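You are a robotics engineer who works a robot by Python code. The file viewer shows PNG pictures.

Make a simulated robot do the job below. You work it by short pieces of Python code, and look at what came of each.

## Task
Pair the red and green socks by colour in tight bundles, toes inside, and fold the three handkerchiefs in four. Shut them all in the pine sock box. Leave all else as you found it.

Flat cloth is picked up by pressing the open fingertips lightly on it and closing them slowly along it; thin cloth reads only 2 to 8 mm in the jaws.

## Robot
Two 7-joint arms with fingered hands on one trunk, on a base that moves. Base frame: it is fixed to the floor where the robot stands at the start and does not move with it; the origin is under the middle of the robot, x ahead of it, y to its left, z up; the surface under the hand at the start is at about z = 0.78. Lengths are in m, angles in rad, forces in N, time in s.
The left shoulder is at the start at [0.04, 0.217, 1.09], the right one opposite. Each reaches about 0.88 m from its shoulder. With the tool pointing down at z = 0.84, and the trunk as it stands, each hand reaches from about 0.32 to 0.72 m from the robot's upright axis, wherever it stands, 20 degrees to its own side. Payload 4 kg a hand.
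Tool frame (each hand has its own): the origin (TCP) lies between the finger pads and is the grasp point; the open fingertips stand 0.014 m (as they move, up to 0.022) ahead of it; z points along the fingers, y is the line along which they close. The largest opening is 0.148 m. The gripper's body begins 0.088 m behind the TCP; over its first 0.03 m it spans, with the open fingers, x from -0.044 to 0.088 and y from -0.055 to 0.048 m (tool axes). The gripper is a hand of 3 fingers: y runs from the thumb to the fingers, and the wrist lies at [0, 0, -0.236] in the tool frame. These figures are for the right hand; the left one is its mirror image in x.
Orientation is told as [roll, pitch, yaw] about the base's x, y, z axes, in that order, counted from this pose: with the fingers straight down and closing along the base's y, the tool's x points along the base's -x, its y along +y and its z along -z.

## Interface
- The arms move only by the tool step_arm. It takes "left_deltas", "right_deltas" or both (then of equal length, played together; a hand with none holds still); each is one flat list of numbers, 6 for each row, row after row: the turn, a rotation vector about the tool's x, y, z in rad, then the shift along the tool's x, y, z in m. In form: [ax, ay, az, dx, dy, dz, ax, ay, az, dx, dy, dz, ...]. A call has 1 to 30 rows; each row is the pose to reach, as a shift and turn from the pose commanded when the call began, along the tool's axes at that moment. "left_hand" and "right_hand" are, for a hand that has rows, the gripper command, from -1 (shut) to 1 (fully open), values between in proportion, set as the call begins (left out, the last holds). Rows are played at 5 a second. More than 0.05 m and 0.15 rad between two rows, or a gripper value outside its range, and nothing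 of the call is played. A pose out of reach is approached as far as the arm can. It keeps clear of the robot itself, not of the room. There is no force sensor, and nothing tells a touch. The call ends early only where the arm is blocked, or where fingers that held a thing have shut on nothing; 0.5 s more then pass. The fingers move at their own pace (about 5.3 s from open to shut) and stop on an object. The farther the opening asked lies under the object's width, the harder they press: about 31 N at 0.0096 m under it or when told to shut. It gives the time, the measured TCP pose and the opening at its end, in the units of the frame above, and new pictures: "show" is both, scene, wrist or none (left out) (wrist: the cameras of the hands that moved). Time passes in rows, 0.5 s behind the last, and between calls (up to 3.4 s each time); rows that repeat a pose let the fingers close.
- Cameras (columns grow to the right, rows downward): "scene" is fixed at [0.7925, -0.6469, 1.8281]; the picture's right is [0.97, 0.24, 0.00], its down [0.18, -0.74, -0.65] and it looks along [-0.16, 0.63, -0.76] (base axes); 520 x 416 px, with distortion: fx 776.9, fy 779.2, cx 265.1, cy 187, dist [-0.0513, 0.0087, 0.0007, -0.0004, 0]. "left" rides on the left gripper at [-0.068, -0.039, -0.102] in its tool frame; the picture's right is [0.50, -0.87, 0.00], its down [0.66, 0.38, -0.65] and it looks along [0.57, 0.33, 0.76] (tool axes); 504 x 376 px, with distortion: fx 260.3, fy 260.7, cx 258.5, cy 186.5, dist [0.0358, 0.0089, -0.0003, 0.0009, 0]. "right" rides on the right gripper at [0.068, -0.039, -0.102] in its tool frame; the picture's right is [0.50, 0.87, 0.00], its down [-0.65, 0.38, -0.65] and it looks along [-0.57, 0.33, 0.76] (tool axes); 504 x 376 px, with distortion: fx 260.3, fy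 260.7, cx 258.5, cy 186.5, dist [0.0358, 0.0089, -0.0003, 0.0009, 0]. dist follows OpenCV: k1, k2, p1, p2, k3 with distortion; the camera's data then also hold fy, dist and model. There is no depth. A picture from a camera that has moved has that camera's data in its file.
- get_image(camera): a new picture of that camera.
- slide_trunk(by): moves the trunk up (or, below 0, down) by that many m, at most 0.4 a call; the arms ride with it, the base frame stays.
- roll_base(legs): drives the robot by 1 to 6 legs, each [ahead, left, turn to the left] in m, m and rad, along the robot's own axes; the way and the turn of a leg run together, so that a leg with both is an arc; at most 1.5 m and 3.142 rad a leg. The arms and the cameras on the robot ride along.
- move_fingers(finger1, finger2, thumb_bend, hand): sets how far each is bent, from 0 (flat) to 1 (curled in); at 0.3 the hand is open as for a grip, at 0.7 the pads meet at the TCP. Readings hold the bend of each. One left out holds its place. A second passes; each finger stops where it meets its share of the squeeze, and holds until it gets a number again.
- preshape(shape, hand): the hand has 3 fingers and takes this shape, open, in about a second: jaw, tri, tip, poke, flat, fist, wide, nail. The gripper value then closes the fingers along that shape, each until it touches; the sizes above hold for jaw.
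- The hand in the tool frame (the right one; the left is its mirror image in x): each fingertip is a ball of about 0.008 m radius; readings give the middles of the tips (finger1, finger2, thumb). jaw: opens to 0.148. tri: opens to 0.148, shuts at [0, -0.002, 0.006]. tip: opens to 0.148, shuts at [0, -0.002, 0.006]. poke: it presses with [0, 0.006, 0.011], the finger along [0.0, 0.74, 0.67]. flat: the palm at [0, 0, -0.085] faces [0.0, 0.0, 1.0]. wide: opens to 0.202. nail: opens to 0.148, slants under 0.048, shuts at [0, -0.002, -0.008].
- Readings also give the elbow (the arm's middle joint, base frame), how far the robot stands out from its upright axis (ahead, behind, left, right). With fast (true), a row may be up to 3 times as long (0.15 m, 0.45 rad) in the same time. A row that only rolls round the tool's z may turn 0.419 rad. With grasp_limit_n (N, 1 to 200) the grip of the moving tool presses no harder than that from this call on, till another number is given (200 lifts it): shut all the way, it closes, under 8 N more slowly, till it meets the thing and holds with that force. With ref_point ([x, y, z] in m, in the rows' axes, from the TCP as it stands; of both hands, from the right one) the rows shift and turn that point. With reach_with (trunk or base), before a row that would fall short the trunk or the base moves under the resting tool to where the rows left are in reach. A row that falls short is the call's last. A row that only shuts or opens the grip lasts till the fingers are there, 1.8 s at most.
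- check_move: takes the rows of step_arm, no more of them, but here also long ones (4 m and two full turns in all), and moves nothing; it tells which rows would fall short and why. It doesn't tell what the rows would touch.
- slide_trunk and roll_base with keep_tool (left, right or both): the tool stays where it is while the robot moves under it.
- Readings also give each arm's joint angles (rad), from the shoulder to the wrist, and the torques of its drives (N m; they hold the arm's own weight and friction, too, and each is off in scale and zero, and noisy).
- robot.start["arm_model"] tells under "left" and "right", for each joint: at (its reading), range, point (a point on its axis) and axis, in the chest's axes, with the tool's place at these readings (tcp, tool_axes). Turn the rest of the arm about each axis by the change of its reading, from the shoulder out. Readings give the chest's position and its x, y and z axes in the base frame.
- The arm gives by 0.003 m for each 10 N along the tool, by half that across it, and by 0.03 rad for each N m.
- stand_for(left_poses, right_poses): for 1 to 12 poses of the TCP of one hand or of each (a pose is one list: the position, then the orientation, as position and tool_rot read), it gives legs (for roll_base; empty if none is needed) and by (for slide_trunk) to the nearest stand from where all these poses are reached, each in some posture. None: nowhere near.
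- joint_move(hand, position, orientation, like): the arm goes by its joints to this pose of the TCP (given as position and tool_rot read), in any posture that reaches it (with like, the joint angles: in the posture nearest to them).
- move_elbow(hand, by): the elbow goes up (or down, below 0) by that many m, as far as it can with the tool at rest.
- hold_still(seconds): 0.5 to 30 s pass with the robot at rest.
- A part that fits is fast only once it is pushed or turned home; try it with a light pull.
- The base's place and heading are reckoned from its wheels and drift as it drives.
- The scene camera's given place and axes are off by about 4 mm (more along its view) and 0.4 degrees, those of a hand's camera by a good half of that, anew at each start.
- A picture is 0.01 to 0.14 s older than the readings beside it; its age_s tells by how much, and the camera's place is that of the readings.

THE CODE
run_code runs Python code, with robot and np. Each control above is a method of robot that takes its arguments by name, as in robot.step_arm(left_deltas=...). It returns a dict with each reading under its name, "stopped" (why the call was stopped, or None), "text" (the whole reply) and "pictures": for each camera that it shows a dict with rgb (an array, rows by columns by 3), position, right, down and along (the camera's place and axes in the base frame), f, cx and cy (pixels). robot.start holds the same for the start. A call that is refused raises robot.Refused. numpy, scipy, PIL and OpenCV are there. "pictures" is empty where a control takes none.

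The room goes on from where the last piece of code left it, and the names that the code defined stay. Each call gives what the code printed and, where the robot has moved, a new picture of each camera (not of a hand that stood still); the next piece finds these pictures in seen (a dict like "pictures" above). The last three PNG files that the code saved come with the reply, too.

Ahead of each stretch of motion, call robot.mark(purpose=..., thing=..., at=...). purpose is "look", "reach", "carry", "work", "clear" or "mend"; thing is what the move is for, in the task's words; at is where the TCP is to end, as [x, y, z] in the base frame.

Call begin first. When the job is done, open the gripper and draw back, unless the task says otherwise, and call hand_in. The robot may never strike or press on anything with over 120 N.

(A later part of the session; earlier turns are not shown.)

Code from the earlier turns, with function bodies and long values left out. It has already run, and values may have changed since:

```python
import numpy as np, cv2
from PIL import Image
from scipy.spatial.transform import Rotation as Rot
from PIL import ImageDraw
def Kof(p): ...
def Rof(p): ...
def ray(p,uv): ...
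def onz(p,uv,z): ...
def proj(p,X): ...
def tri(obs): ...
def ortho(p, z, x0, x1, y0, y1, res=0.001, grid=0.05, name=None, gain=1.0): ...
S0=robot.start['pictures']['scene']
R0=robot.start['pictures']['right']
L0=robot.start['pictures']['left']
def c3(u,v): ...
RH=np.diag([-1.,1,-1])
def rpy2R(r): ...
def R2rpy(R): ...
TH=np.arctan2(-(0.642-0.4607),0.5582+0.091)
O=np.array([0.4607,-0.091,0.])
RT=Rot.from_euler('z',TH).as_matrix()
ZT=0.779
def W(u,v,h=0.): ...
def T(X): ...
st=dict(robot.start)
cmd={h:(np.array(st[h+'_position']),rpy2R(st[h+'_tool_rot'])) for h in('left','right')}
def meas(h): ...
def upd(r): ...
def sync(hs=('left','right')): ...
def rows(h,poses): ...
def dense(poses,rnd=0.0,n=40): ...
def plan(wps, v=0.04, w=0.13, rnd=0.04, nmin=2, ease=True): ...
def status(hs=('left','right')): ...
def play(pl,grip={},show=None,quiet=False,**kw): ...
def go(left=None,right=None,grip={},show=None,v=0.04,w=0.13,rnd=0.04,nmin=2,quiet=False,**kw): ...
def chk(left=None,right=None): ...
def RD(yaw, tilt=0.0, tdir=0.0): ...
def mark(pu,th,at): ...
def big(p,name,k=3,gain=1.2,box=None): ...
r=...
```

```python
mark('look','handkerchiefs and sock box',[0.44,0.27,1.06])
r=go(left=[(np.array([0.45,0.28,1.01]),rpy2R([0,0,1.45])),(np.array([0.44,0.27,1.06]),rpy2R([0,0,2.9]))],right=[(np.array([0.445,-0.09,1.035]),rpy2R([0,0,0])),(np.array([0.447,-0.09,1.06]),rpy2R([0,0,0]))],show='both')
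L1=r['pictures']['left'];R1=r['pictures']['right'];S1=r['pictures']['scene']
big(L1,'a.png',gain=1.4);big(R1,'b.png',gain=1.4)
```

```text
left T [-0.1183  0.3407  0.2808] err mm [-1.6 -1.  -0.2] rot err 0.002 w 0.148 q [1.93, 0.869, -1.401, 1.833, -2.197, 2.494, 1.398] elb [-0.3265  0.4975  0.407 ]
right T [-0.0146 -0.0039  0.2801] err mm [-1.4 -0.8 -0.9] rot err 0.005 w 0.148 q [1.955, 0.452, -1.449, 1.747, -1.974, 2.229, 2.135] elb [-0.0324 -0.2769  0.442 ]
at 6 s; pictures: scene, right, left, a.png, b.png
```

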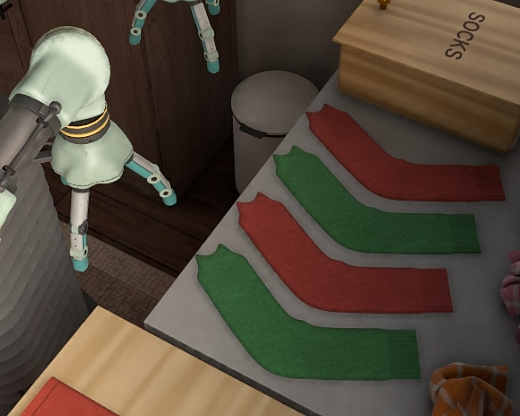

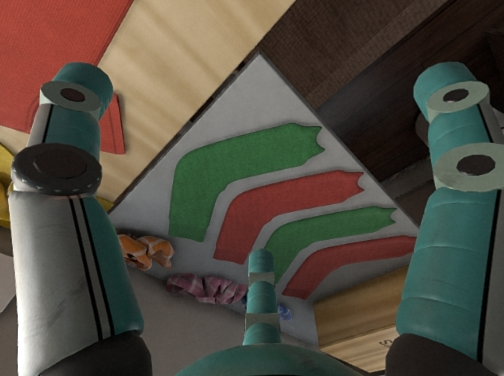

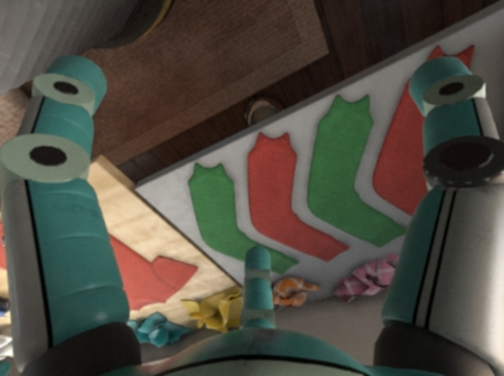

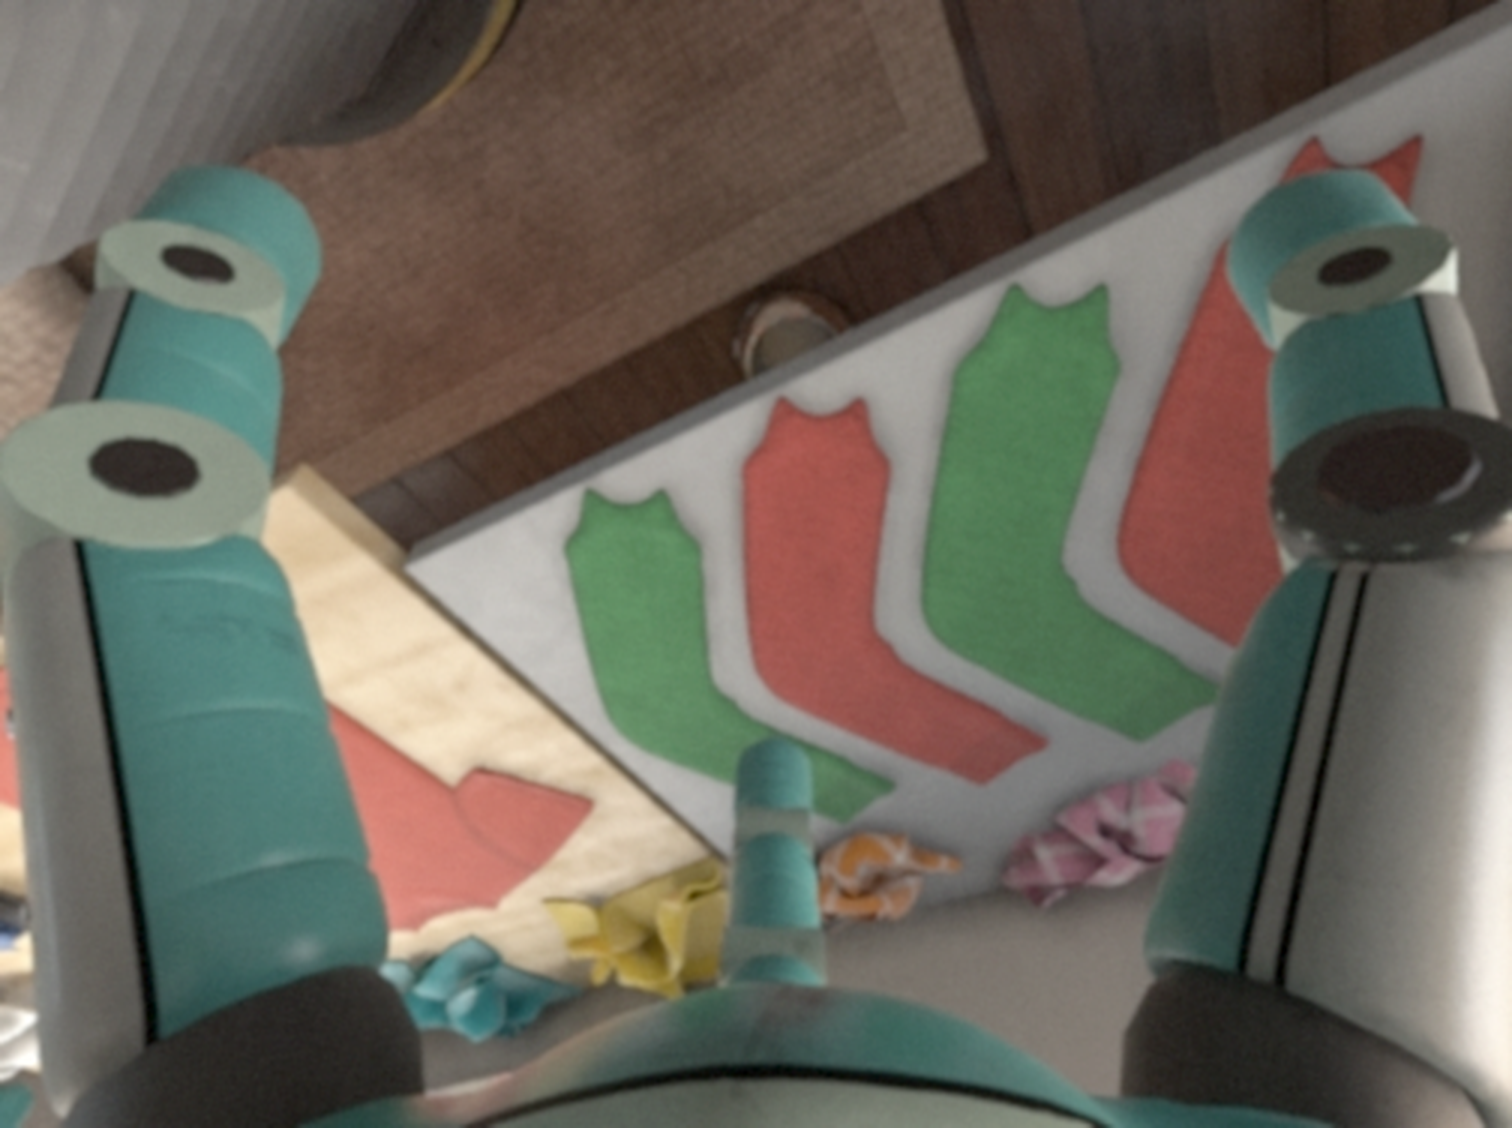

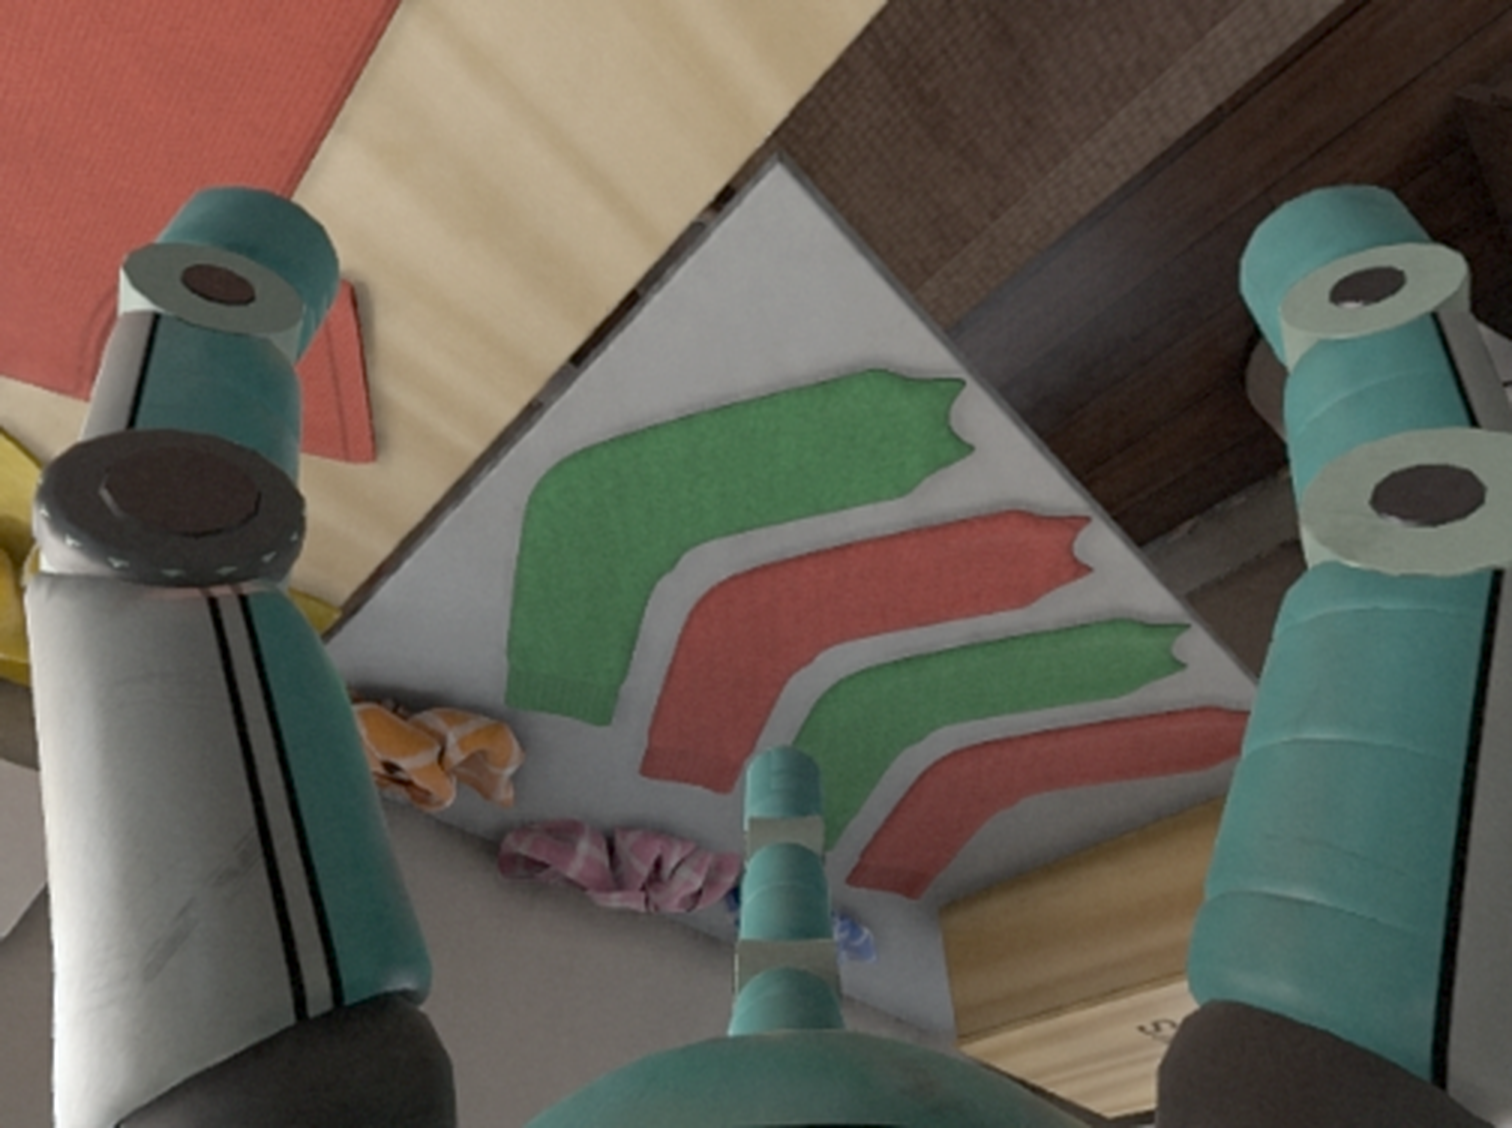

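```python
def tortho(p,h,u0,u1,v0,v1,res=0.001,grid=0.05,name=None,gain=1.3,pts=None):
    us=np.arange(u1,u0,-res);vs=np.arange(v1,v0,-res)
    UU,VV=np.meshgrid(us,vs,indexing='ij')
    X=np.c_[UU.ravel(),VV.ravel(),np.full(UU.size,ZT+h)]@RT.T+O
    uv=proj(p,X).reshape(len(us),len(vs),2)
    uv=np.nan_to_num(uv,nan=-10).astype(np.float32)
    im=cv2.remap(p['rgb'],uv[...,0],uv[...,1],cv2.INTER_CUBIC)
    im=np.clip(255*(im/255.)**(1/gain),0,255).astype(np.uint8)
    I=Image.fromarray(im);D=ImageDraw.Draw(I,'RGBA')
    if grid:
        for x in np.arange(np.ceil(u0/grid)*grid,u1,grid):
            r=(u1-x)/res;D.line([(0,r),(I.width,r)],fill=(255,255,255,60));D.text((2,r-10),f'{x:.2f}',fill=(255,255,0,255))
        for y in np.arange(np.ceil(v0/grid)*grid,v1,grid):
            c=(v1-y)/res;D.line([(c,0),(c,I.height)],fill=(255,255,255,60));D.text((c+2,2),f'{y:.2f}',fill=(0,255,255,255))
    for q in (pts or []):
        c=(v1-q[1])/res;r=(u1-q[0])/res;D.ellipse([c-3,r-3,c+3,r+3],outline=(255,255,255,255))
    if name:I.save(name)
    return I
def tz(p,uv,h=0.): return T(onz(p,uv,ZT+h))
for h in (-0.779,-0.72,-0.65): print([tz(L1,c3(*q),h) for q in[(790,290),(735,350),(850,325)]])
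tortho(L1,0,-0.15,0.75,-0.9,0.65,res=0.0012,name='a.png',gain=1.0)
tortho(S0,0,-0.05,0.65,-0.15,0.95,res=0.0008,name='b.png')
tortho(R1,0,-0.05,0.7,-0.3,0.85,res=0.001,name='c.png')
```

```text
[array([ 0.2351,  0.1769, -0.779 ]), array([ 0.2792,  0.0553, -0.779 ]), array([ 0.3281,  0.2337, -0.779 ])]
[array([ 0.2137,  0.1871, -0.72  ]), array([ 0.2555,  0.0717, -0.72  ]), array([ 0.3019,  0.241 , -0.72  ])]
[array([ 0.1882,  0.1992, -0.65  ]), array([ 0.2275,  0.0911, -0.65  ]), array([ 0.2709,  0.2497, -0.65  ])]
at 6 s; pictures: a.png, b.png, c.png
```

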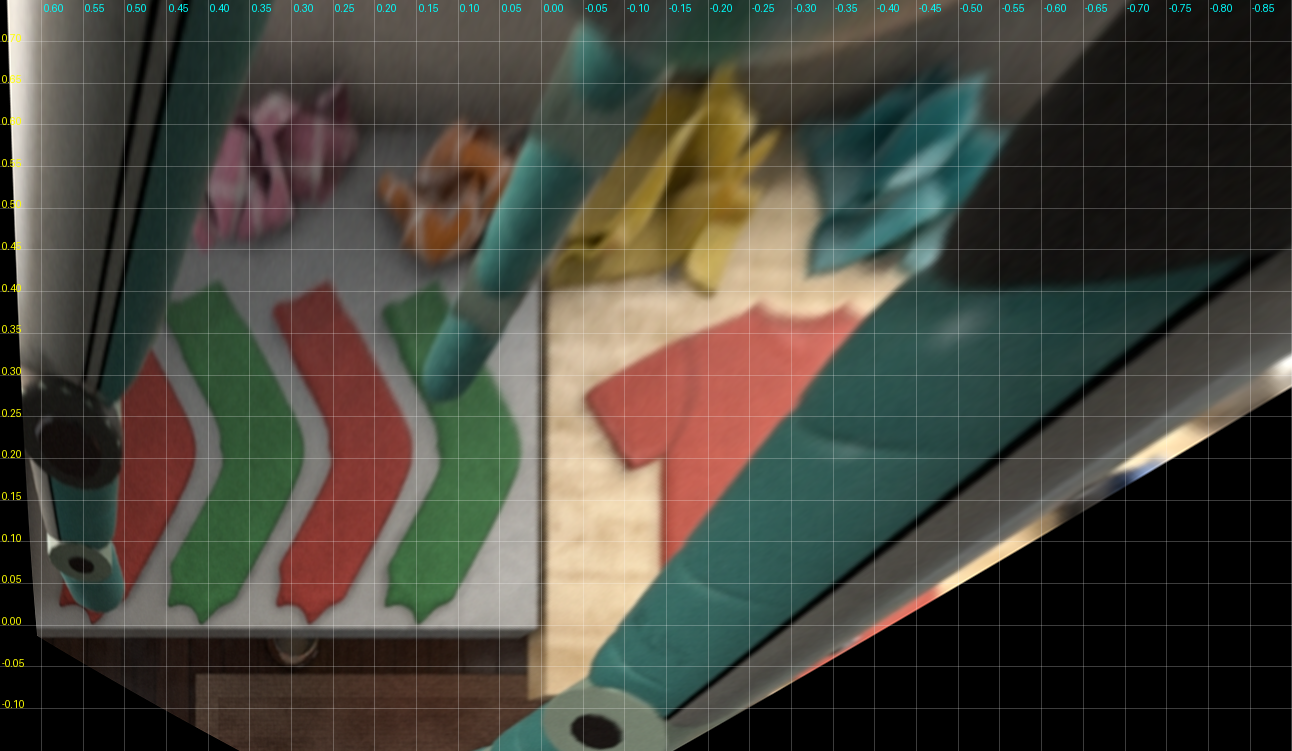

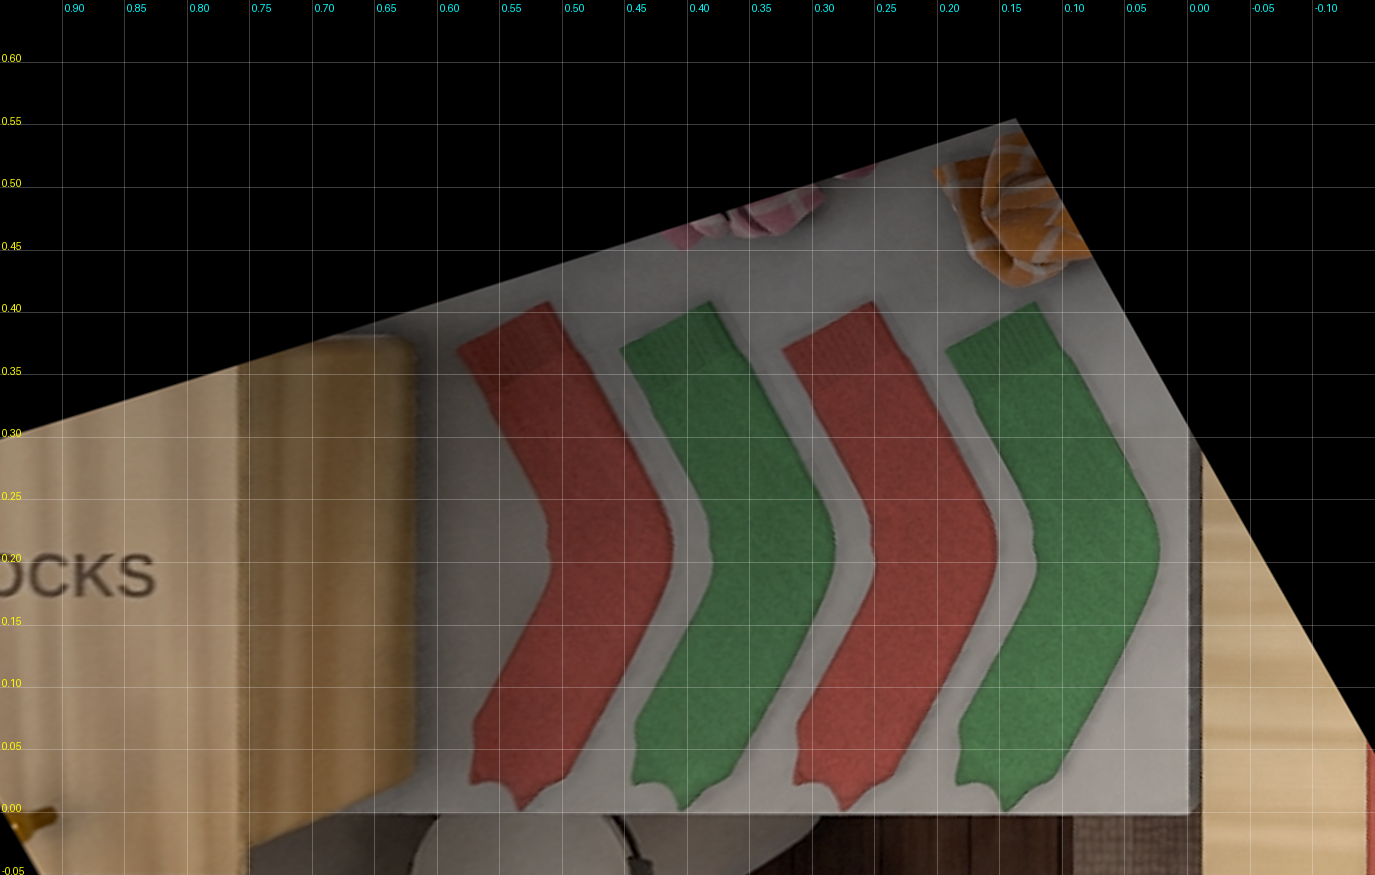

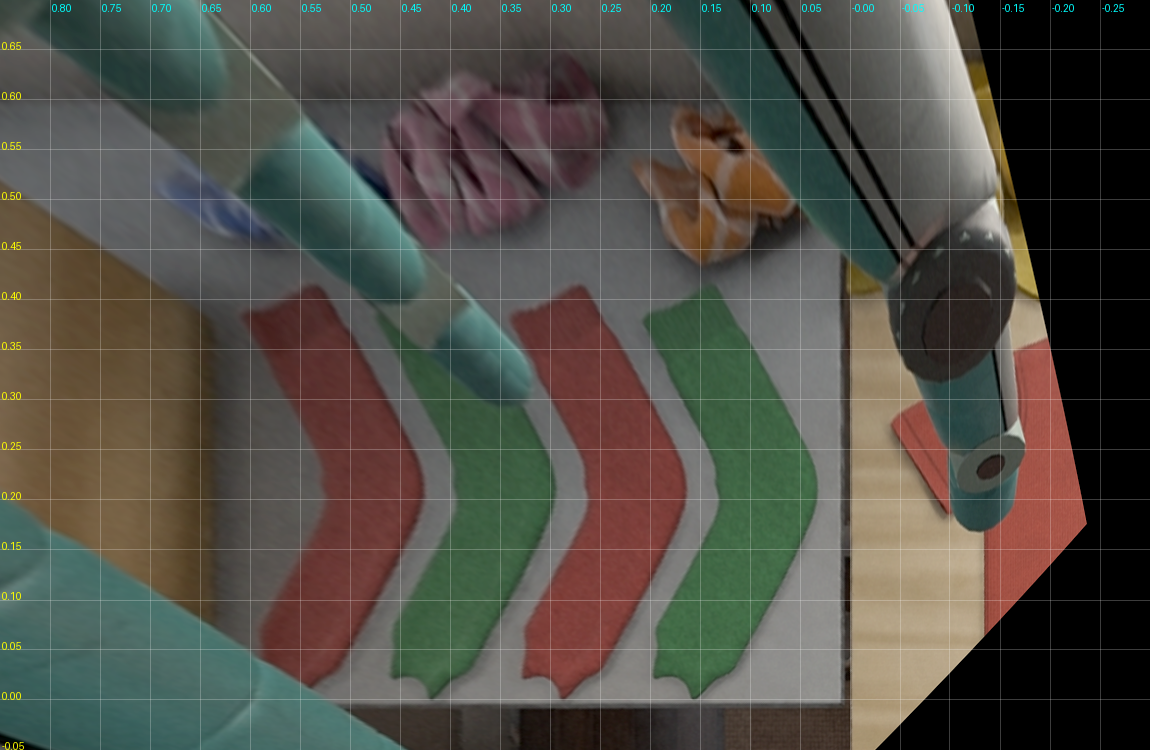

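```python
from scipy.optimize import least_squares
AM=robot.start['arm_model']
def rod(a,t):
    K=np.array([[0,-a[2],a[1]],[a[2],0,-a[0]],[-a[1],a[0],0]]);return np.eye(3)+np.sin(t)*K+(1-np.cos(t))*K@K
AX={h:np.array(AM[h]['axis'])/np.linalg.norm(AM[h]['axis'],axis=1,keepdims=True) for h in AM}
def fk(h,q):
    m=AM[h];R=np.eye(3);t=np.zeros(3);pts=[]
    for i in range(7):
        p=np.array(m['point'][i]);pts.append(R@p+t)
        Ri=rod(AX[h][i],q[i]-m['at'][i]);t=t+R@(p-Ri@p);R=R@Ri
    return R@np.array(m['tcp'])+t,R@np.array(m['tool_axes']).T,np.array(pts)
def chest(stand=None):
    if stand is None: return np.array(st['chest position']),np.array(st['chest axes']).T
    u,v,hd,z=stand
    Rc=RT@Rot.from_euler('z',np.radians(hd)).as_matrix();p=W(u,v,0);p[2]=z
    return p,Rc
def ik(h,p,R,q0,stand=None,wq=0.003):
    pc,Rc=chest(stand);pl=Rc.T@(p-pc);Rl=Rc.T@R
    lo,hi=np.array(AM[h]['range']).T;lo=lo+0.04;hi=hi-0.04;q0=np.clip(q0,lo+1e-3,hi-1e-3)
    def f(q):
        a,b,_=fk(h,q);return np.r_[a-pl,0.2*Rot.from_matrix(Rl.T@b).as_rotvec(),wq*(q-q0)]
    s=least_squares(f,q0,bounds=(lo,hi),xtol=1e-5,ftol=1e-6)
    a,b,pts=fk(h,s.x)
    return s.x,np.linalg.norm(s.fun[:6]),pts@Rc.T+pc
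for h in('left','right'):
    a,b,_=fk(h,st[h+'_joint angles']);pc,Rc=chest();print(pc+Rc@a-meas(h)[0],np.linalg.norm(Rot.from_matrix((Rc@b).T@meas(h)[1]).as_rotvec()))
# column outline overlay
def overlay(p,polys,name,k=3,gain=1.5):
    im=np.clip(255*(p['rgb']/255.)**(1/gain),0,255).astype(np.uint8);I=Image.fromarray(im).resize((im.shape[1]*k,im.shape[0]*k),Image.LANCZOS);D=ImageDraw.Draw(I)
    cols=['red','yellow','cyan','lime','magenta','white']
    for i,P in enumerate(polys):
        uv=(proj(p,np.array(P).reshape(-1,3))+.5)*k
        uv=uv[np.isfinite(uv).all(1)&(abs(uv)<6000).all(1)]
        if len(uv)>1:D.line([tuple(x) for x in uv],fill=cols[i%6],width=1)
        elif len(uv):D.ellipse([uv[0,0]-4,uv[0,1]-4,uv[0,0]+4,uv[0,1]+4],outline=cols[i%6])
    I.save(name)
a=np.linspace(0,2*np.pi,100)
polys=[np.c_[r_*np.cos(a),r_*np.sin(a),np.full(100,z)] for r_,z in[(0.28,0.2),(0.2,0.78),(0.2,0.5),(0.2,0.2)]]
overlay(L0,polys,'a.png');overlay(S1,polys,'b.png');overlay(L1,polys,'c.png')
```

```text
[-0.0049 -0.0011 -0.003 ] 0.004511471007858785
[-0.005  -0.0009 -0.0032] 0.0046015470135792975
at 6 s; pictures: a.png, b.png, c.png
```

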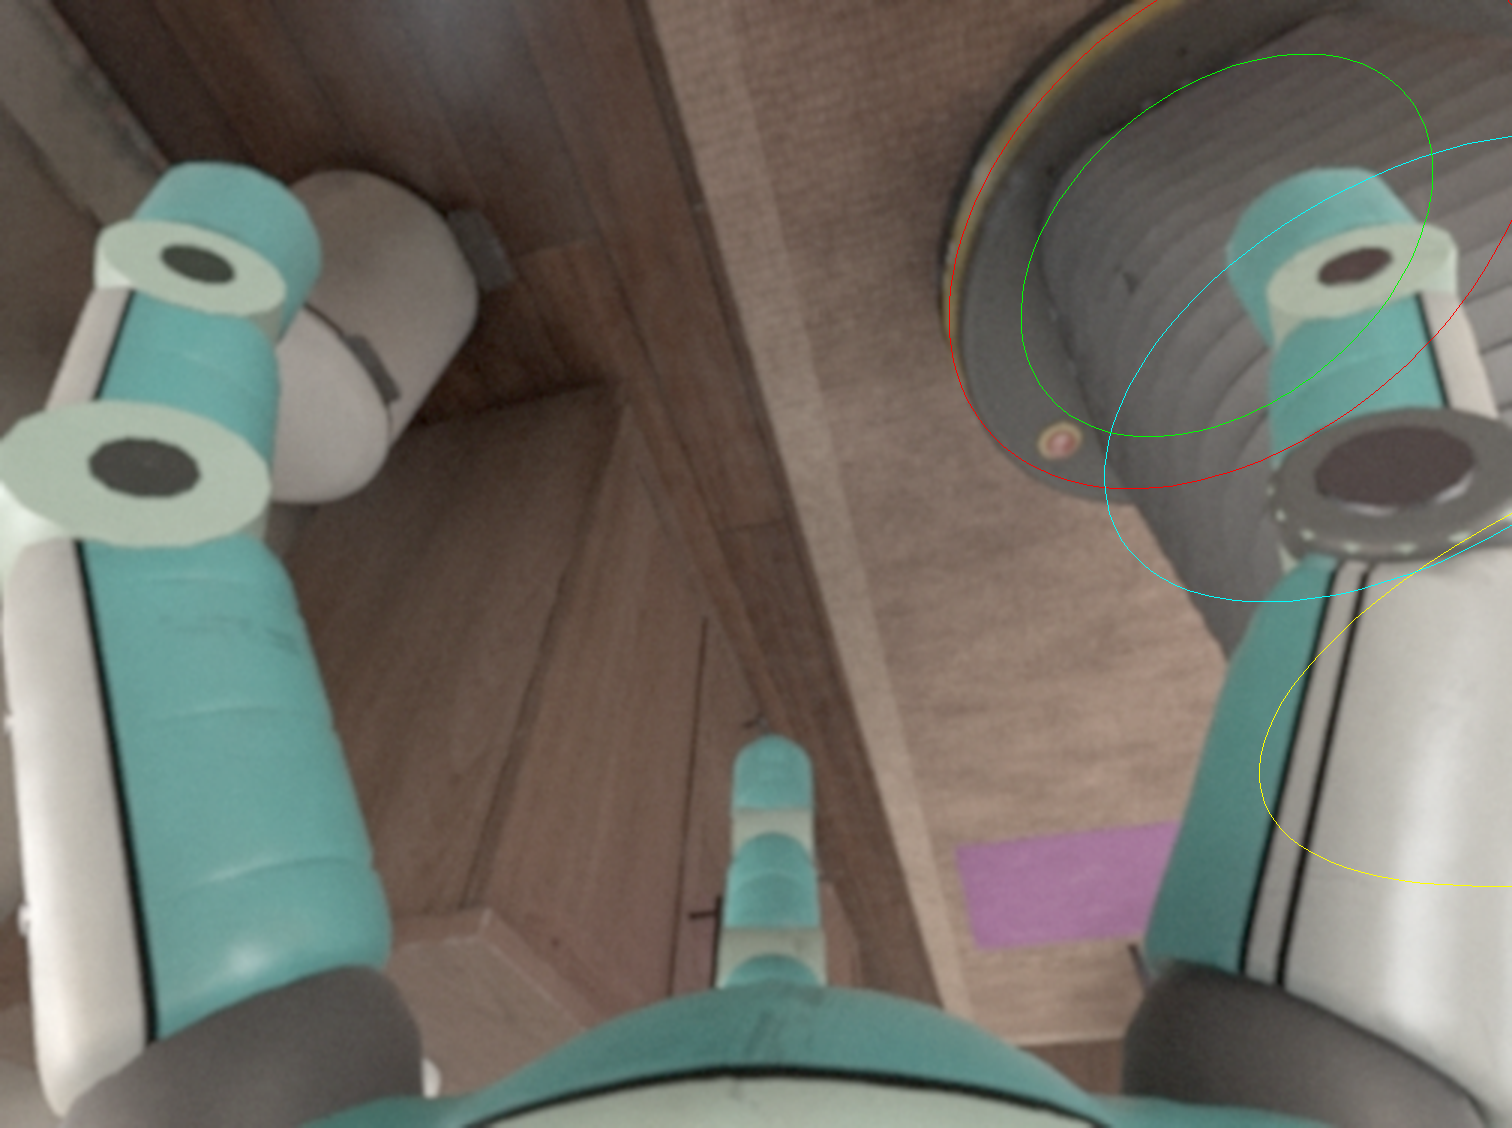

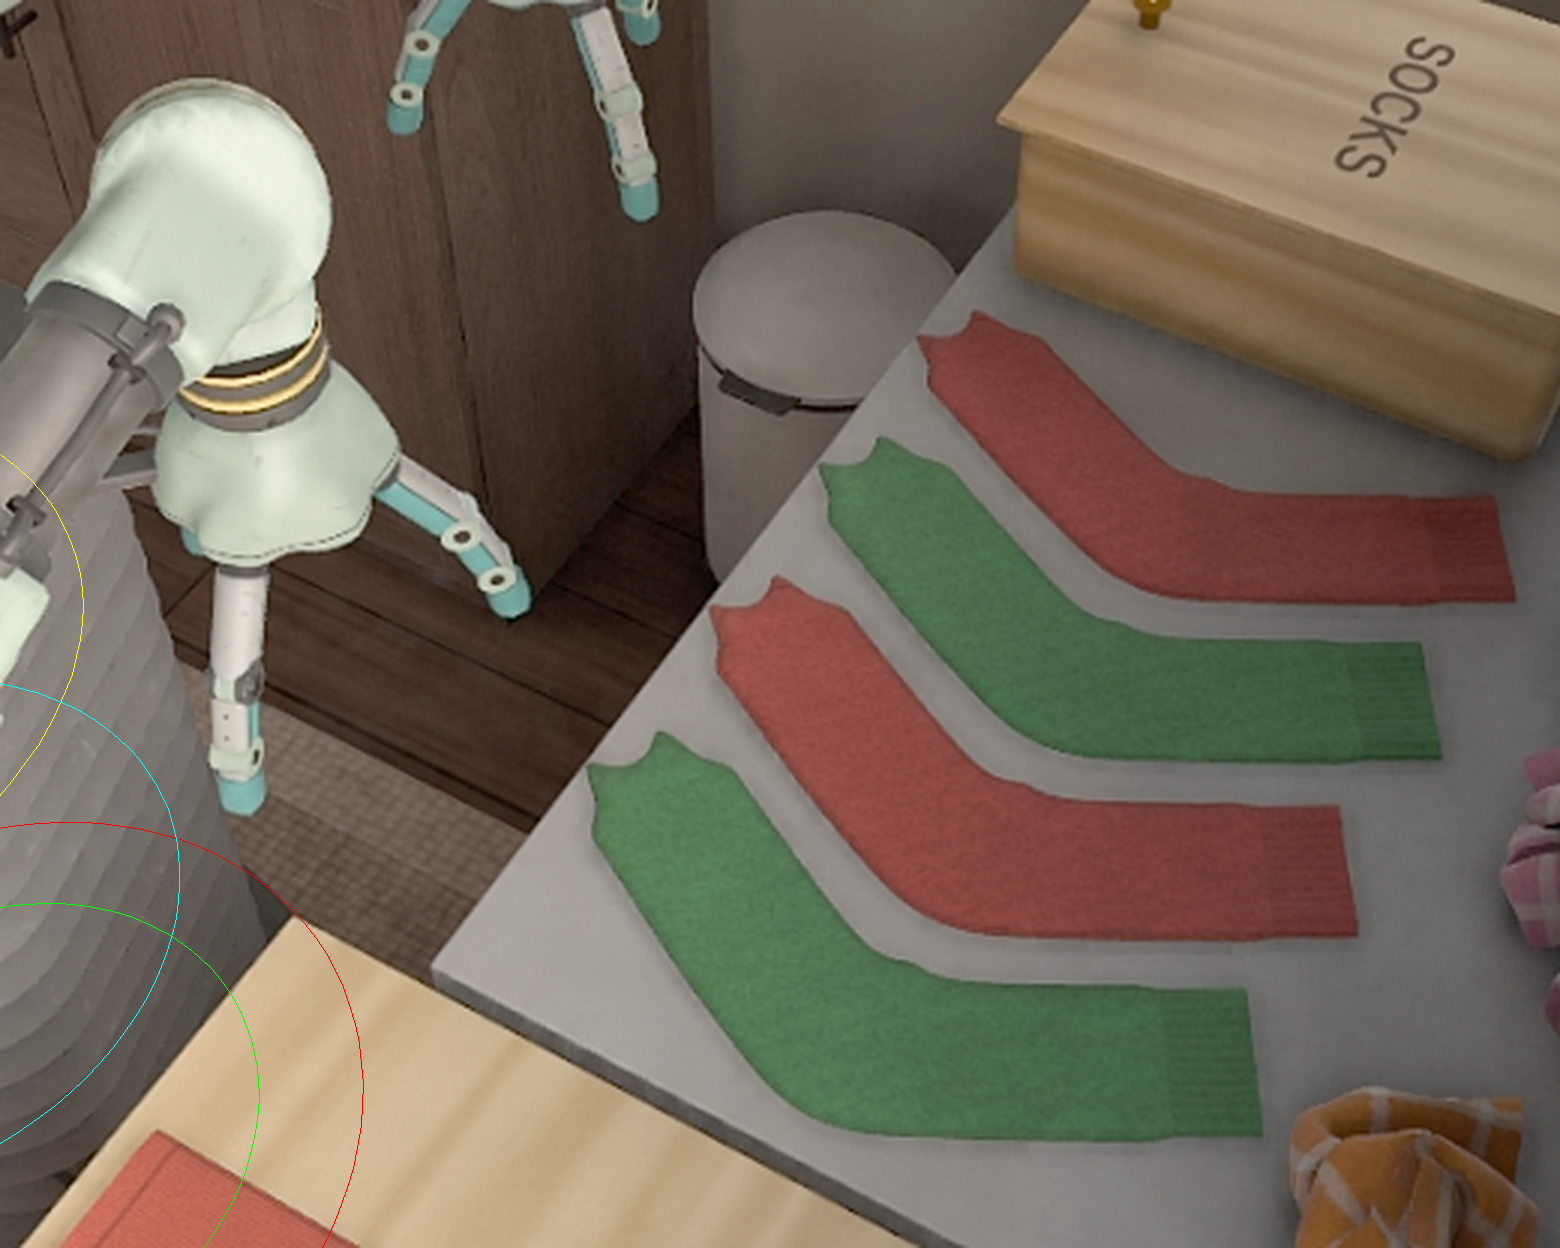

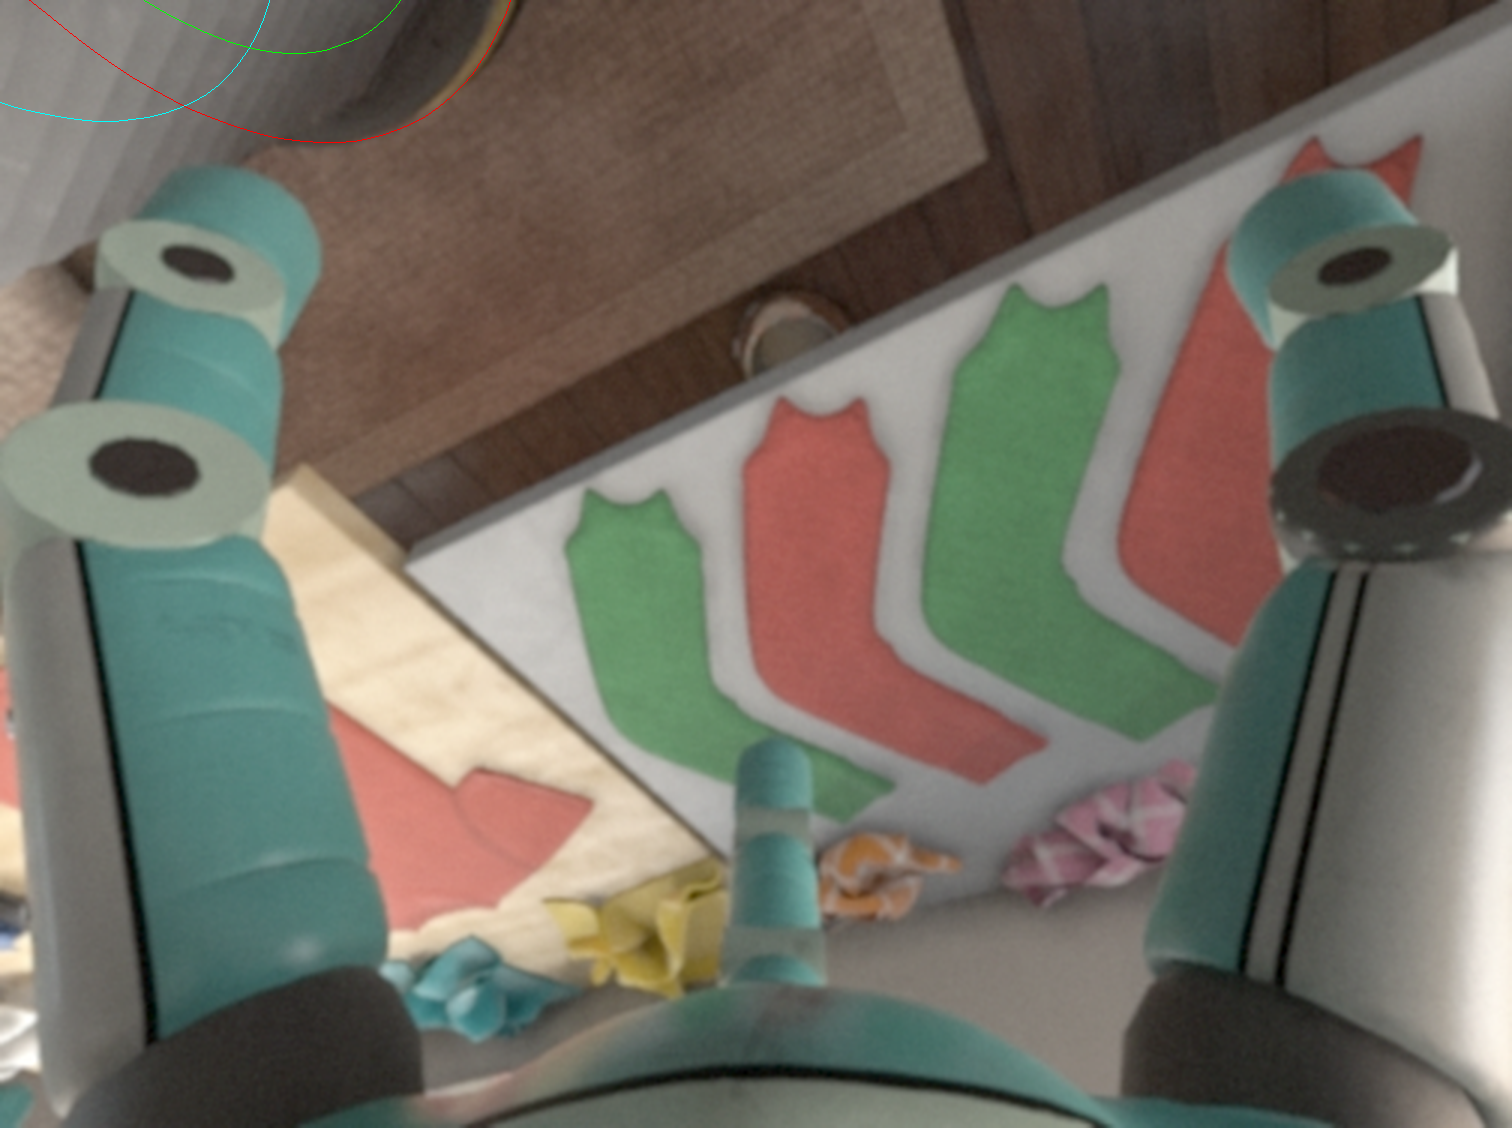

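```python
def segd(a,b,c,d):
    s=np.linspace(0,1,12)[:,None];A=a+(b-a)*s;B=c+(d-c)*s
    return np.linalg.norm(A[:,None]-B[None],axis=2).min()
def caps(pts,p,R): return [(pts[1],pts[3],0.065),(pts[3],pts[5],0.055),(pts[5],p-R[:,2]*0.09,0.055)]
def clr(c1,c2): return min(segd(a,b,c,d)-r1-r2 for a,b,r1 in c1 for c,d,r2 in c2)
qL=np.array(st['left_joint angles']);qR=np.array(st['right_joint angles'])
def test(stand,pl,pr,Rl,Rr):
    ql,el,ptl=ik('left',pl,Rl,qL,stand);qr,er,ptr=ik('right',pr,Rr,qR,stand)
    return round(el*1000),round(er*1000),round(clr(caps(ptl,pl,Rl),caps(ptr,pr,Rr))*1000)
for stand in [(-0.27,0.32,0,1.09),(-0.27,0.25,0,1.09),(-0.27,0.32,-15,1.09),(-0.27,0.32,-25,1.09),(-0.27,0.38,-25,1.09),(-0.27,0.38,-35,1.09)]:
    print(stand,[test(stand,W(0.355,v,0.02),W(0.055,v,0.02),RD(180),RD(0)) for v in(0.145,0.275,0.405,0.535)])
```

```text
(-0.27, 0.32, 0, 1.09) [(46, 0, 90), (1, 0, 22), (0, 0, 36), (0, 0, -17)]
(-0.27, 0.25, 0, 1.09) [(18, 0, 49), (0, 0, 49), (0, 0, 9), (0, 44, 8)]
(-0.27, 0.32, -15, 1.09) [(6, 0, 63), (0, 0, 107), (0, 0, 52), (0, 56, 54)]
(-0.27, 0.32, -25, 1.09) [(0, 0, 134), (0, 0, 114), (0, 9, 56), (0, 93, 69)]
(-0.27, 0.38, -25, 1.09) [(5, 0, 85), (0, 0, 138), (0, 0, 77), (0, 54, 70)]
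(-0.27, 0.38, -35, 1.09) [(0, 0, 148), (0, 0, 139), (0, 6, 70), (0, 88, 76)]
at 6 s; pictures: none, as the robot has not moved
```

```python
def leg_to(u,v,hd):
    x,y,th=st['robot x, y, heading'];p=W(u,v);d=Rot.from_euler('z',-th).as_matrix()[:2,:2]@(p[:2]-[x,y])
    t=TH+np.radians(hd)-th
    V=np.eye(2) if abs(t)<1e-4 else np.array([[np.sin(t)/t,-(1-np.cos(t))/t],[(1-np.cos(t))/t,np.sin(t)/t]])
    a=np.linalg.solve(V,d);return [float(a[0]),float(a[1]),float(t)]
lg=leg_to(-0.275,0.35,-22);print(lg)
mark('reach','green sock',W(0.11,0.11,0.28))
r=upd(robot.roll_base(legs=[lg]));print(r['text']);sync();status()
x,y,th=st['robot x, y, heading'];print(T([x,y,0]),np.degrees(th-TH))
def pic(c): return robot.get_image(camera=c)['pictures'][c]
L2=pic('left');R2=pic('right');S2=pic('scene')
big(L2,'a.png',gain=1.3);big(R2,'b.png',gain=1.5)
```

```text
[0.17153356702142744, 0.4061779933975434, -0.6573011036570627]
t: 9.9
left_position: [0.7953, 0.2775, 1.0604]
left_tool_rot: [-0.002, 0.003, 2.257]
left_gripper_width: 0.148
left_shape: jaw
left_bend: [0.3, 0.3, 0.3]
left_fingertips: [[-0.0714, 0.0409, 0.0056], [0.0704, 0.0414, 0.006], [-0.0002, -0.0817, 0.006]]
left_joint angles: [1.93, 0.824, -1.414, 1.798, -2.206, 2.496, 1.401]
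left_joint torques: [15.64, -2.41, 5.42, -2.34, 0.02, -0.15, -0.17]
left_elbow: [0.797, 0.521, 1.189]
right_position: [0.5847, -0.0143, 1.0599]
right_tool_rot: [0.002, -0.007, -0.646]
right_gripper_width: 0.148
right_shape: jaw
right_bend: [0.3, 0.3, 0.3]
right_fingertips: [[0.0712, 0.041, 0.0056], [-0.0708, 0.0413, 0.0063], [-0.0007, -0.082, 0.0064]]
right_joint angles: [1.948, 0.478, -1.461, 1.728, -1.974, 2.22, 2.094]
right_joint torques: [16.44, -0.75, 6.05, -2.36, -0.11, 0.03, -0.07]
right_elbow: [0.353, -0.175, 1.217]
trunk travel left (down, up): [-0.26, 0.246]
robot x, y, heading: [0.2871, 0.3221, -0.646]
stands out: [0.52, 0.28, 0.55, 0.41]
chest position: [0.2873, 0.3381, 1.0935]
chest axes: [[0.7995, -0.6006, 0.0065], [0.6006, 0.7995, -0.0113], [0.0016, 0.0129, 0.9999]]
left T [0.2232 0.4449 0.2814] err mm [0. 0. 0.] rot err 0.0 w 0.148 q [1.93, 0.824, -1.414, 1.798, -2.206, 2.496, 1.401] elb [0.1593 0.6799 0.41  ]
right T [0.0988 0.1072 0.2809] err mm [0. 0. 0.] rot err 0.0 w 0.148 q [1.948, 0.478, -1.461, 1.728, -1.974, 2.22, 2.094] elb [-0.0811 -0.1099  0.438 ]
[-0.2783  0.3512 -0.779 ] -21.409790236123527
at 10 s; pictures: scene, right, left, a.png, b.png
```

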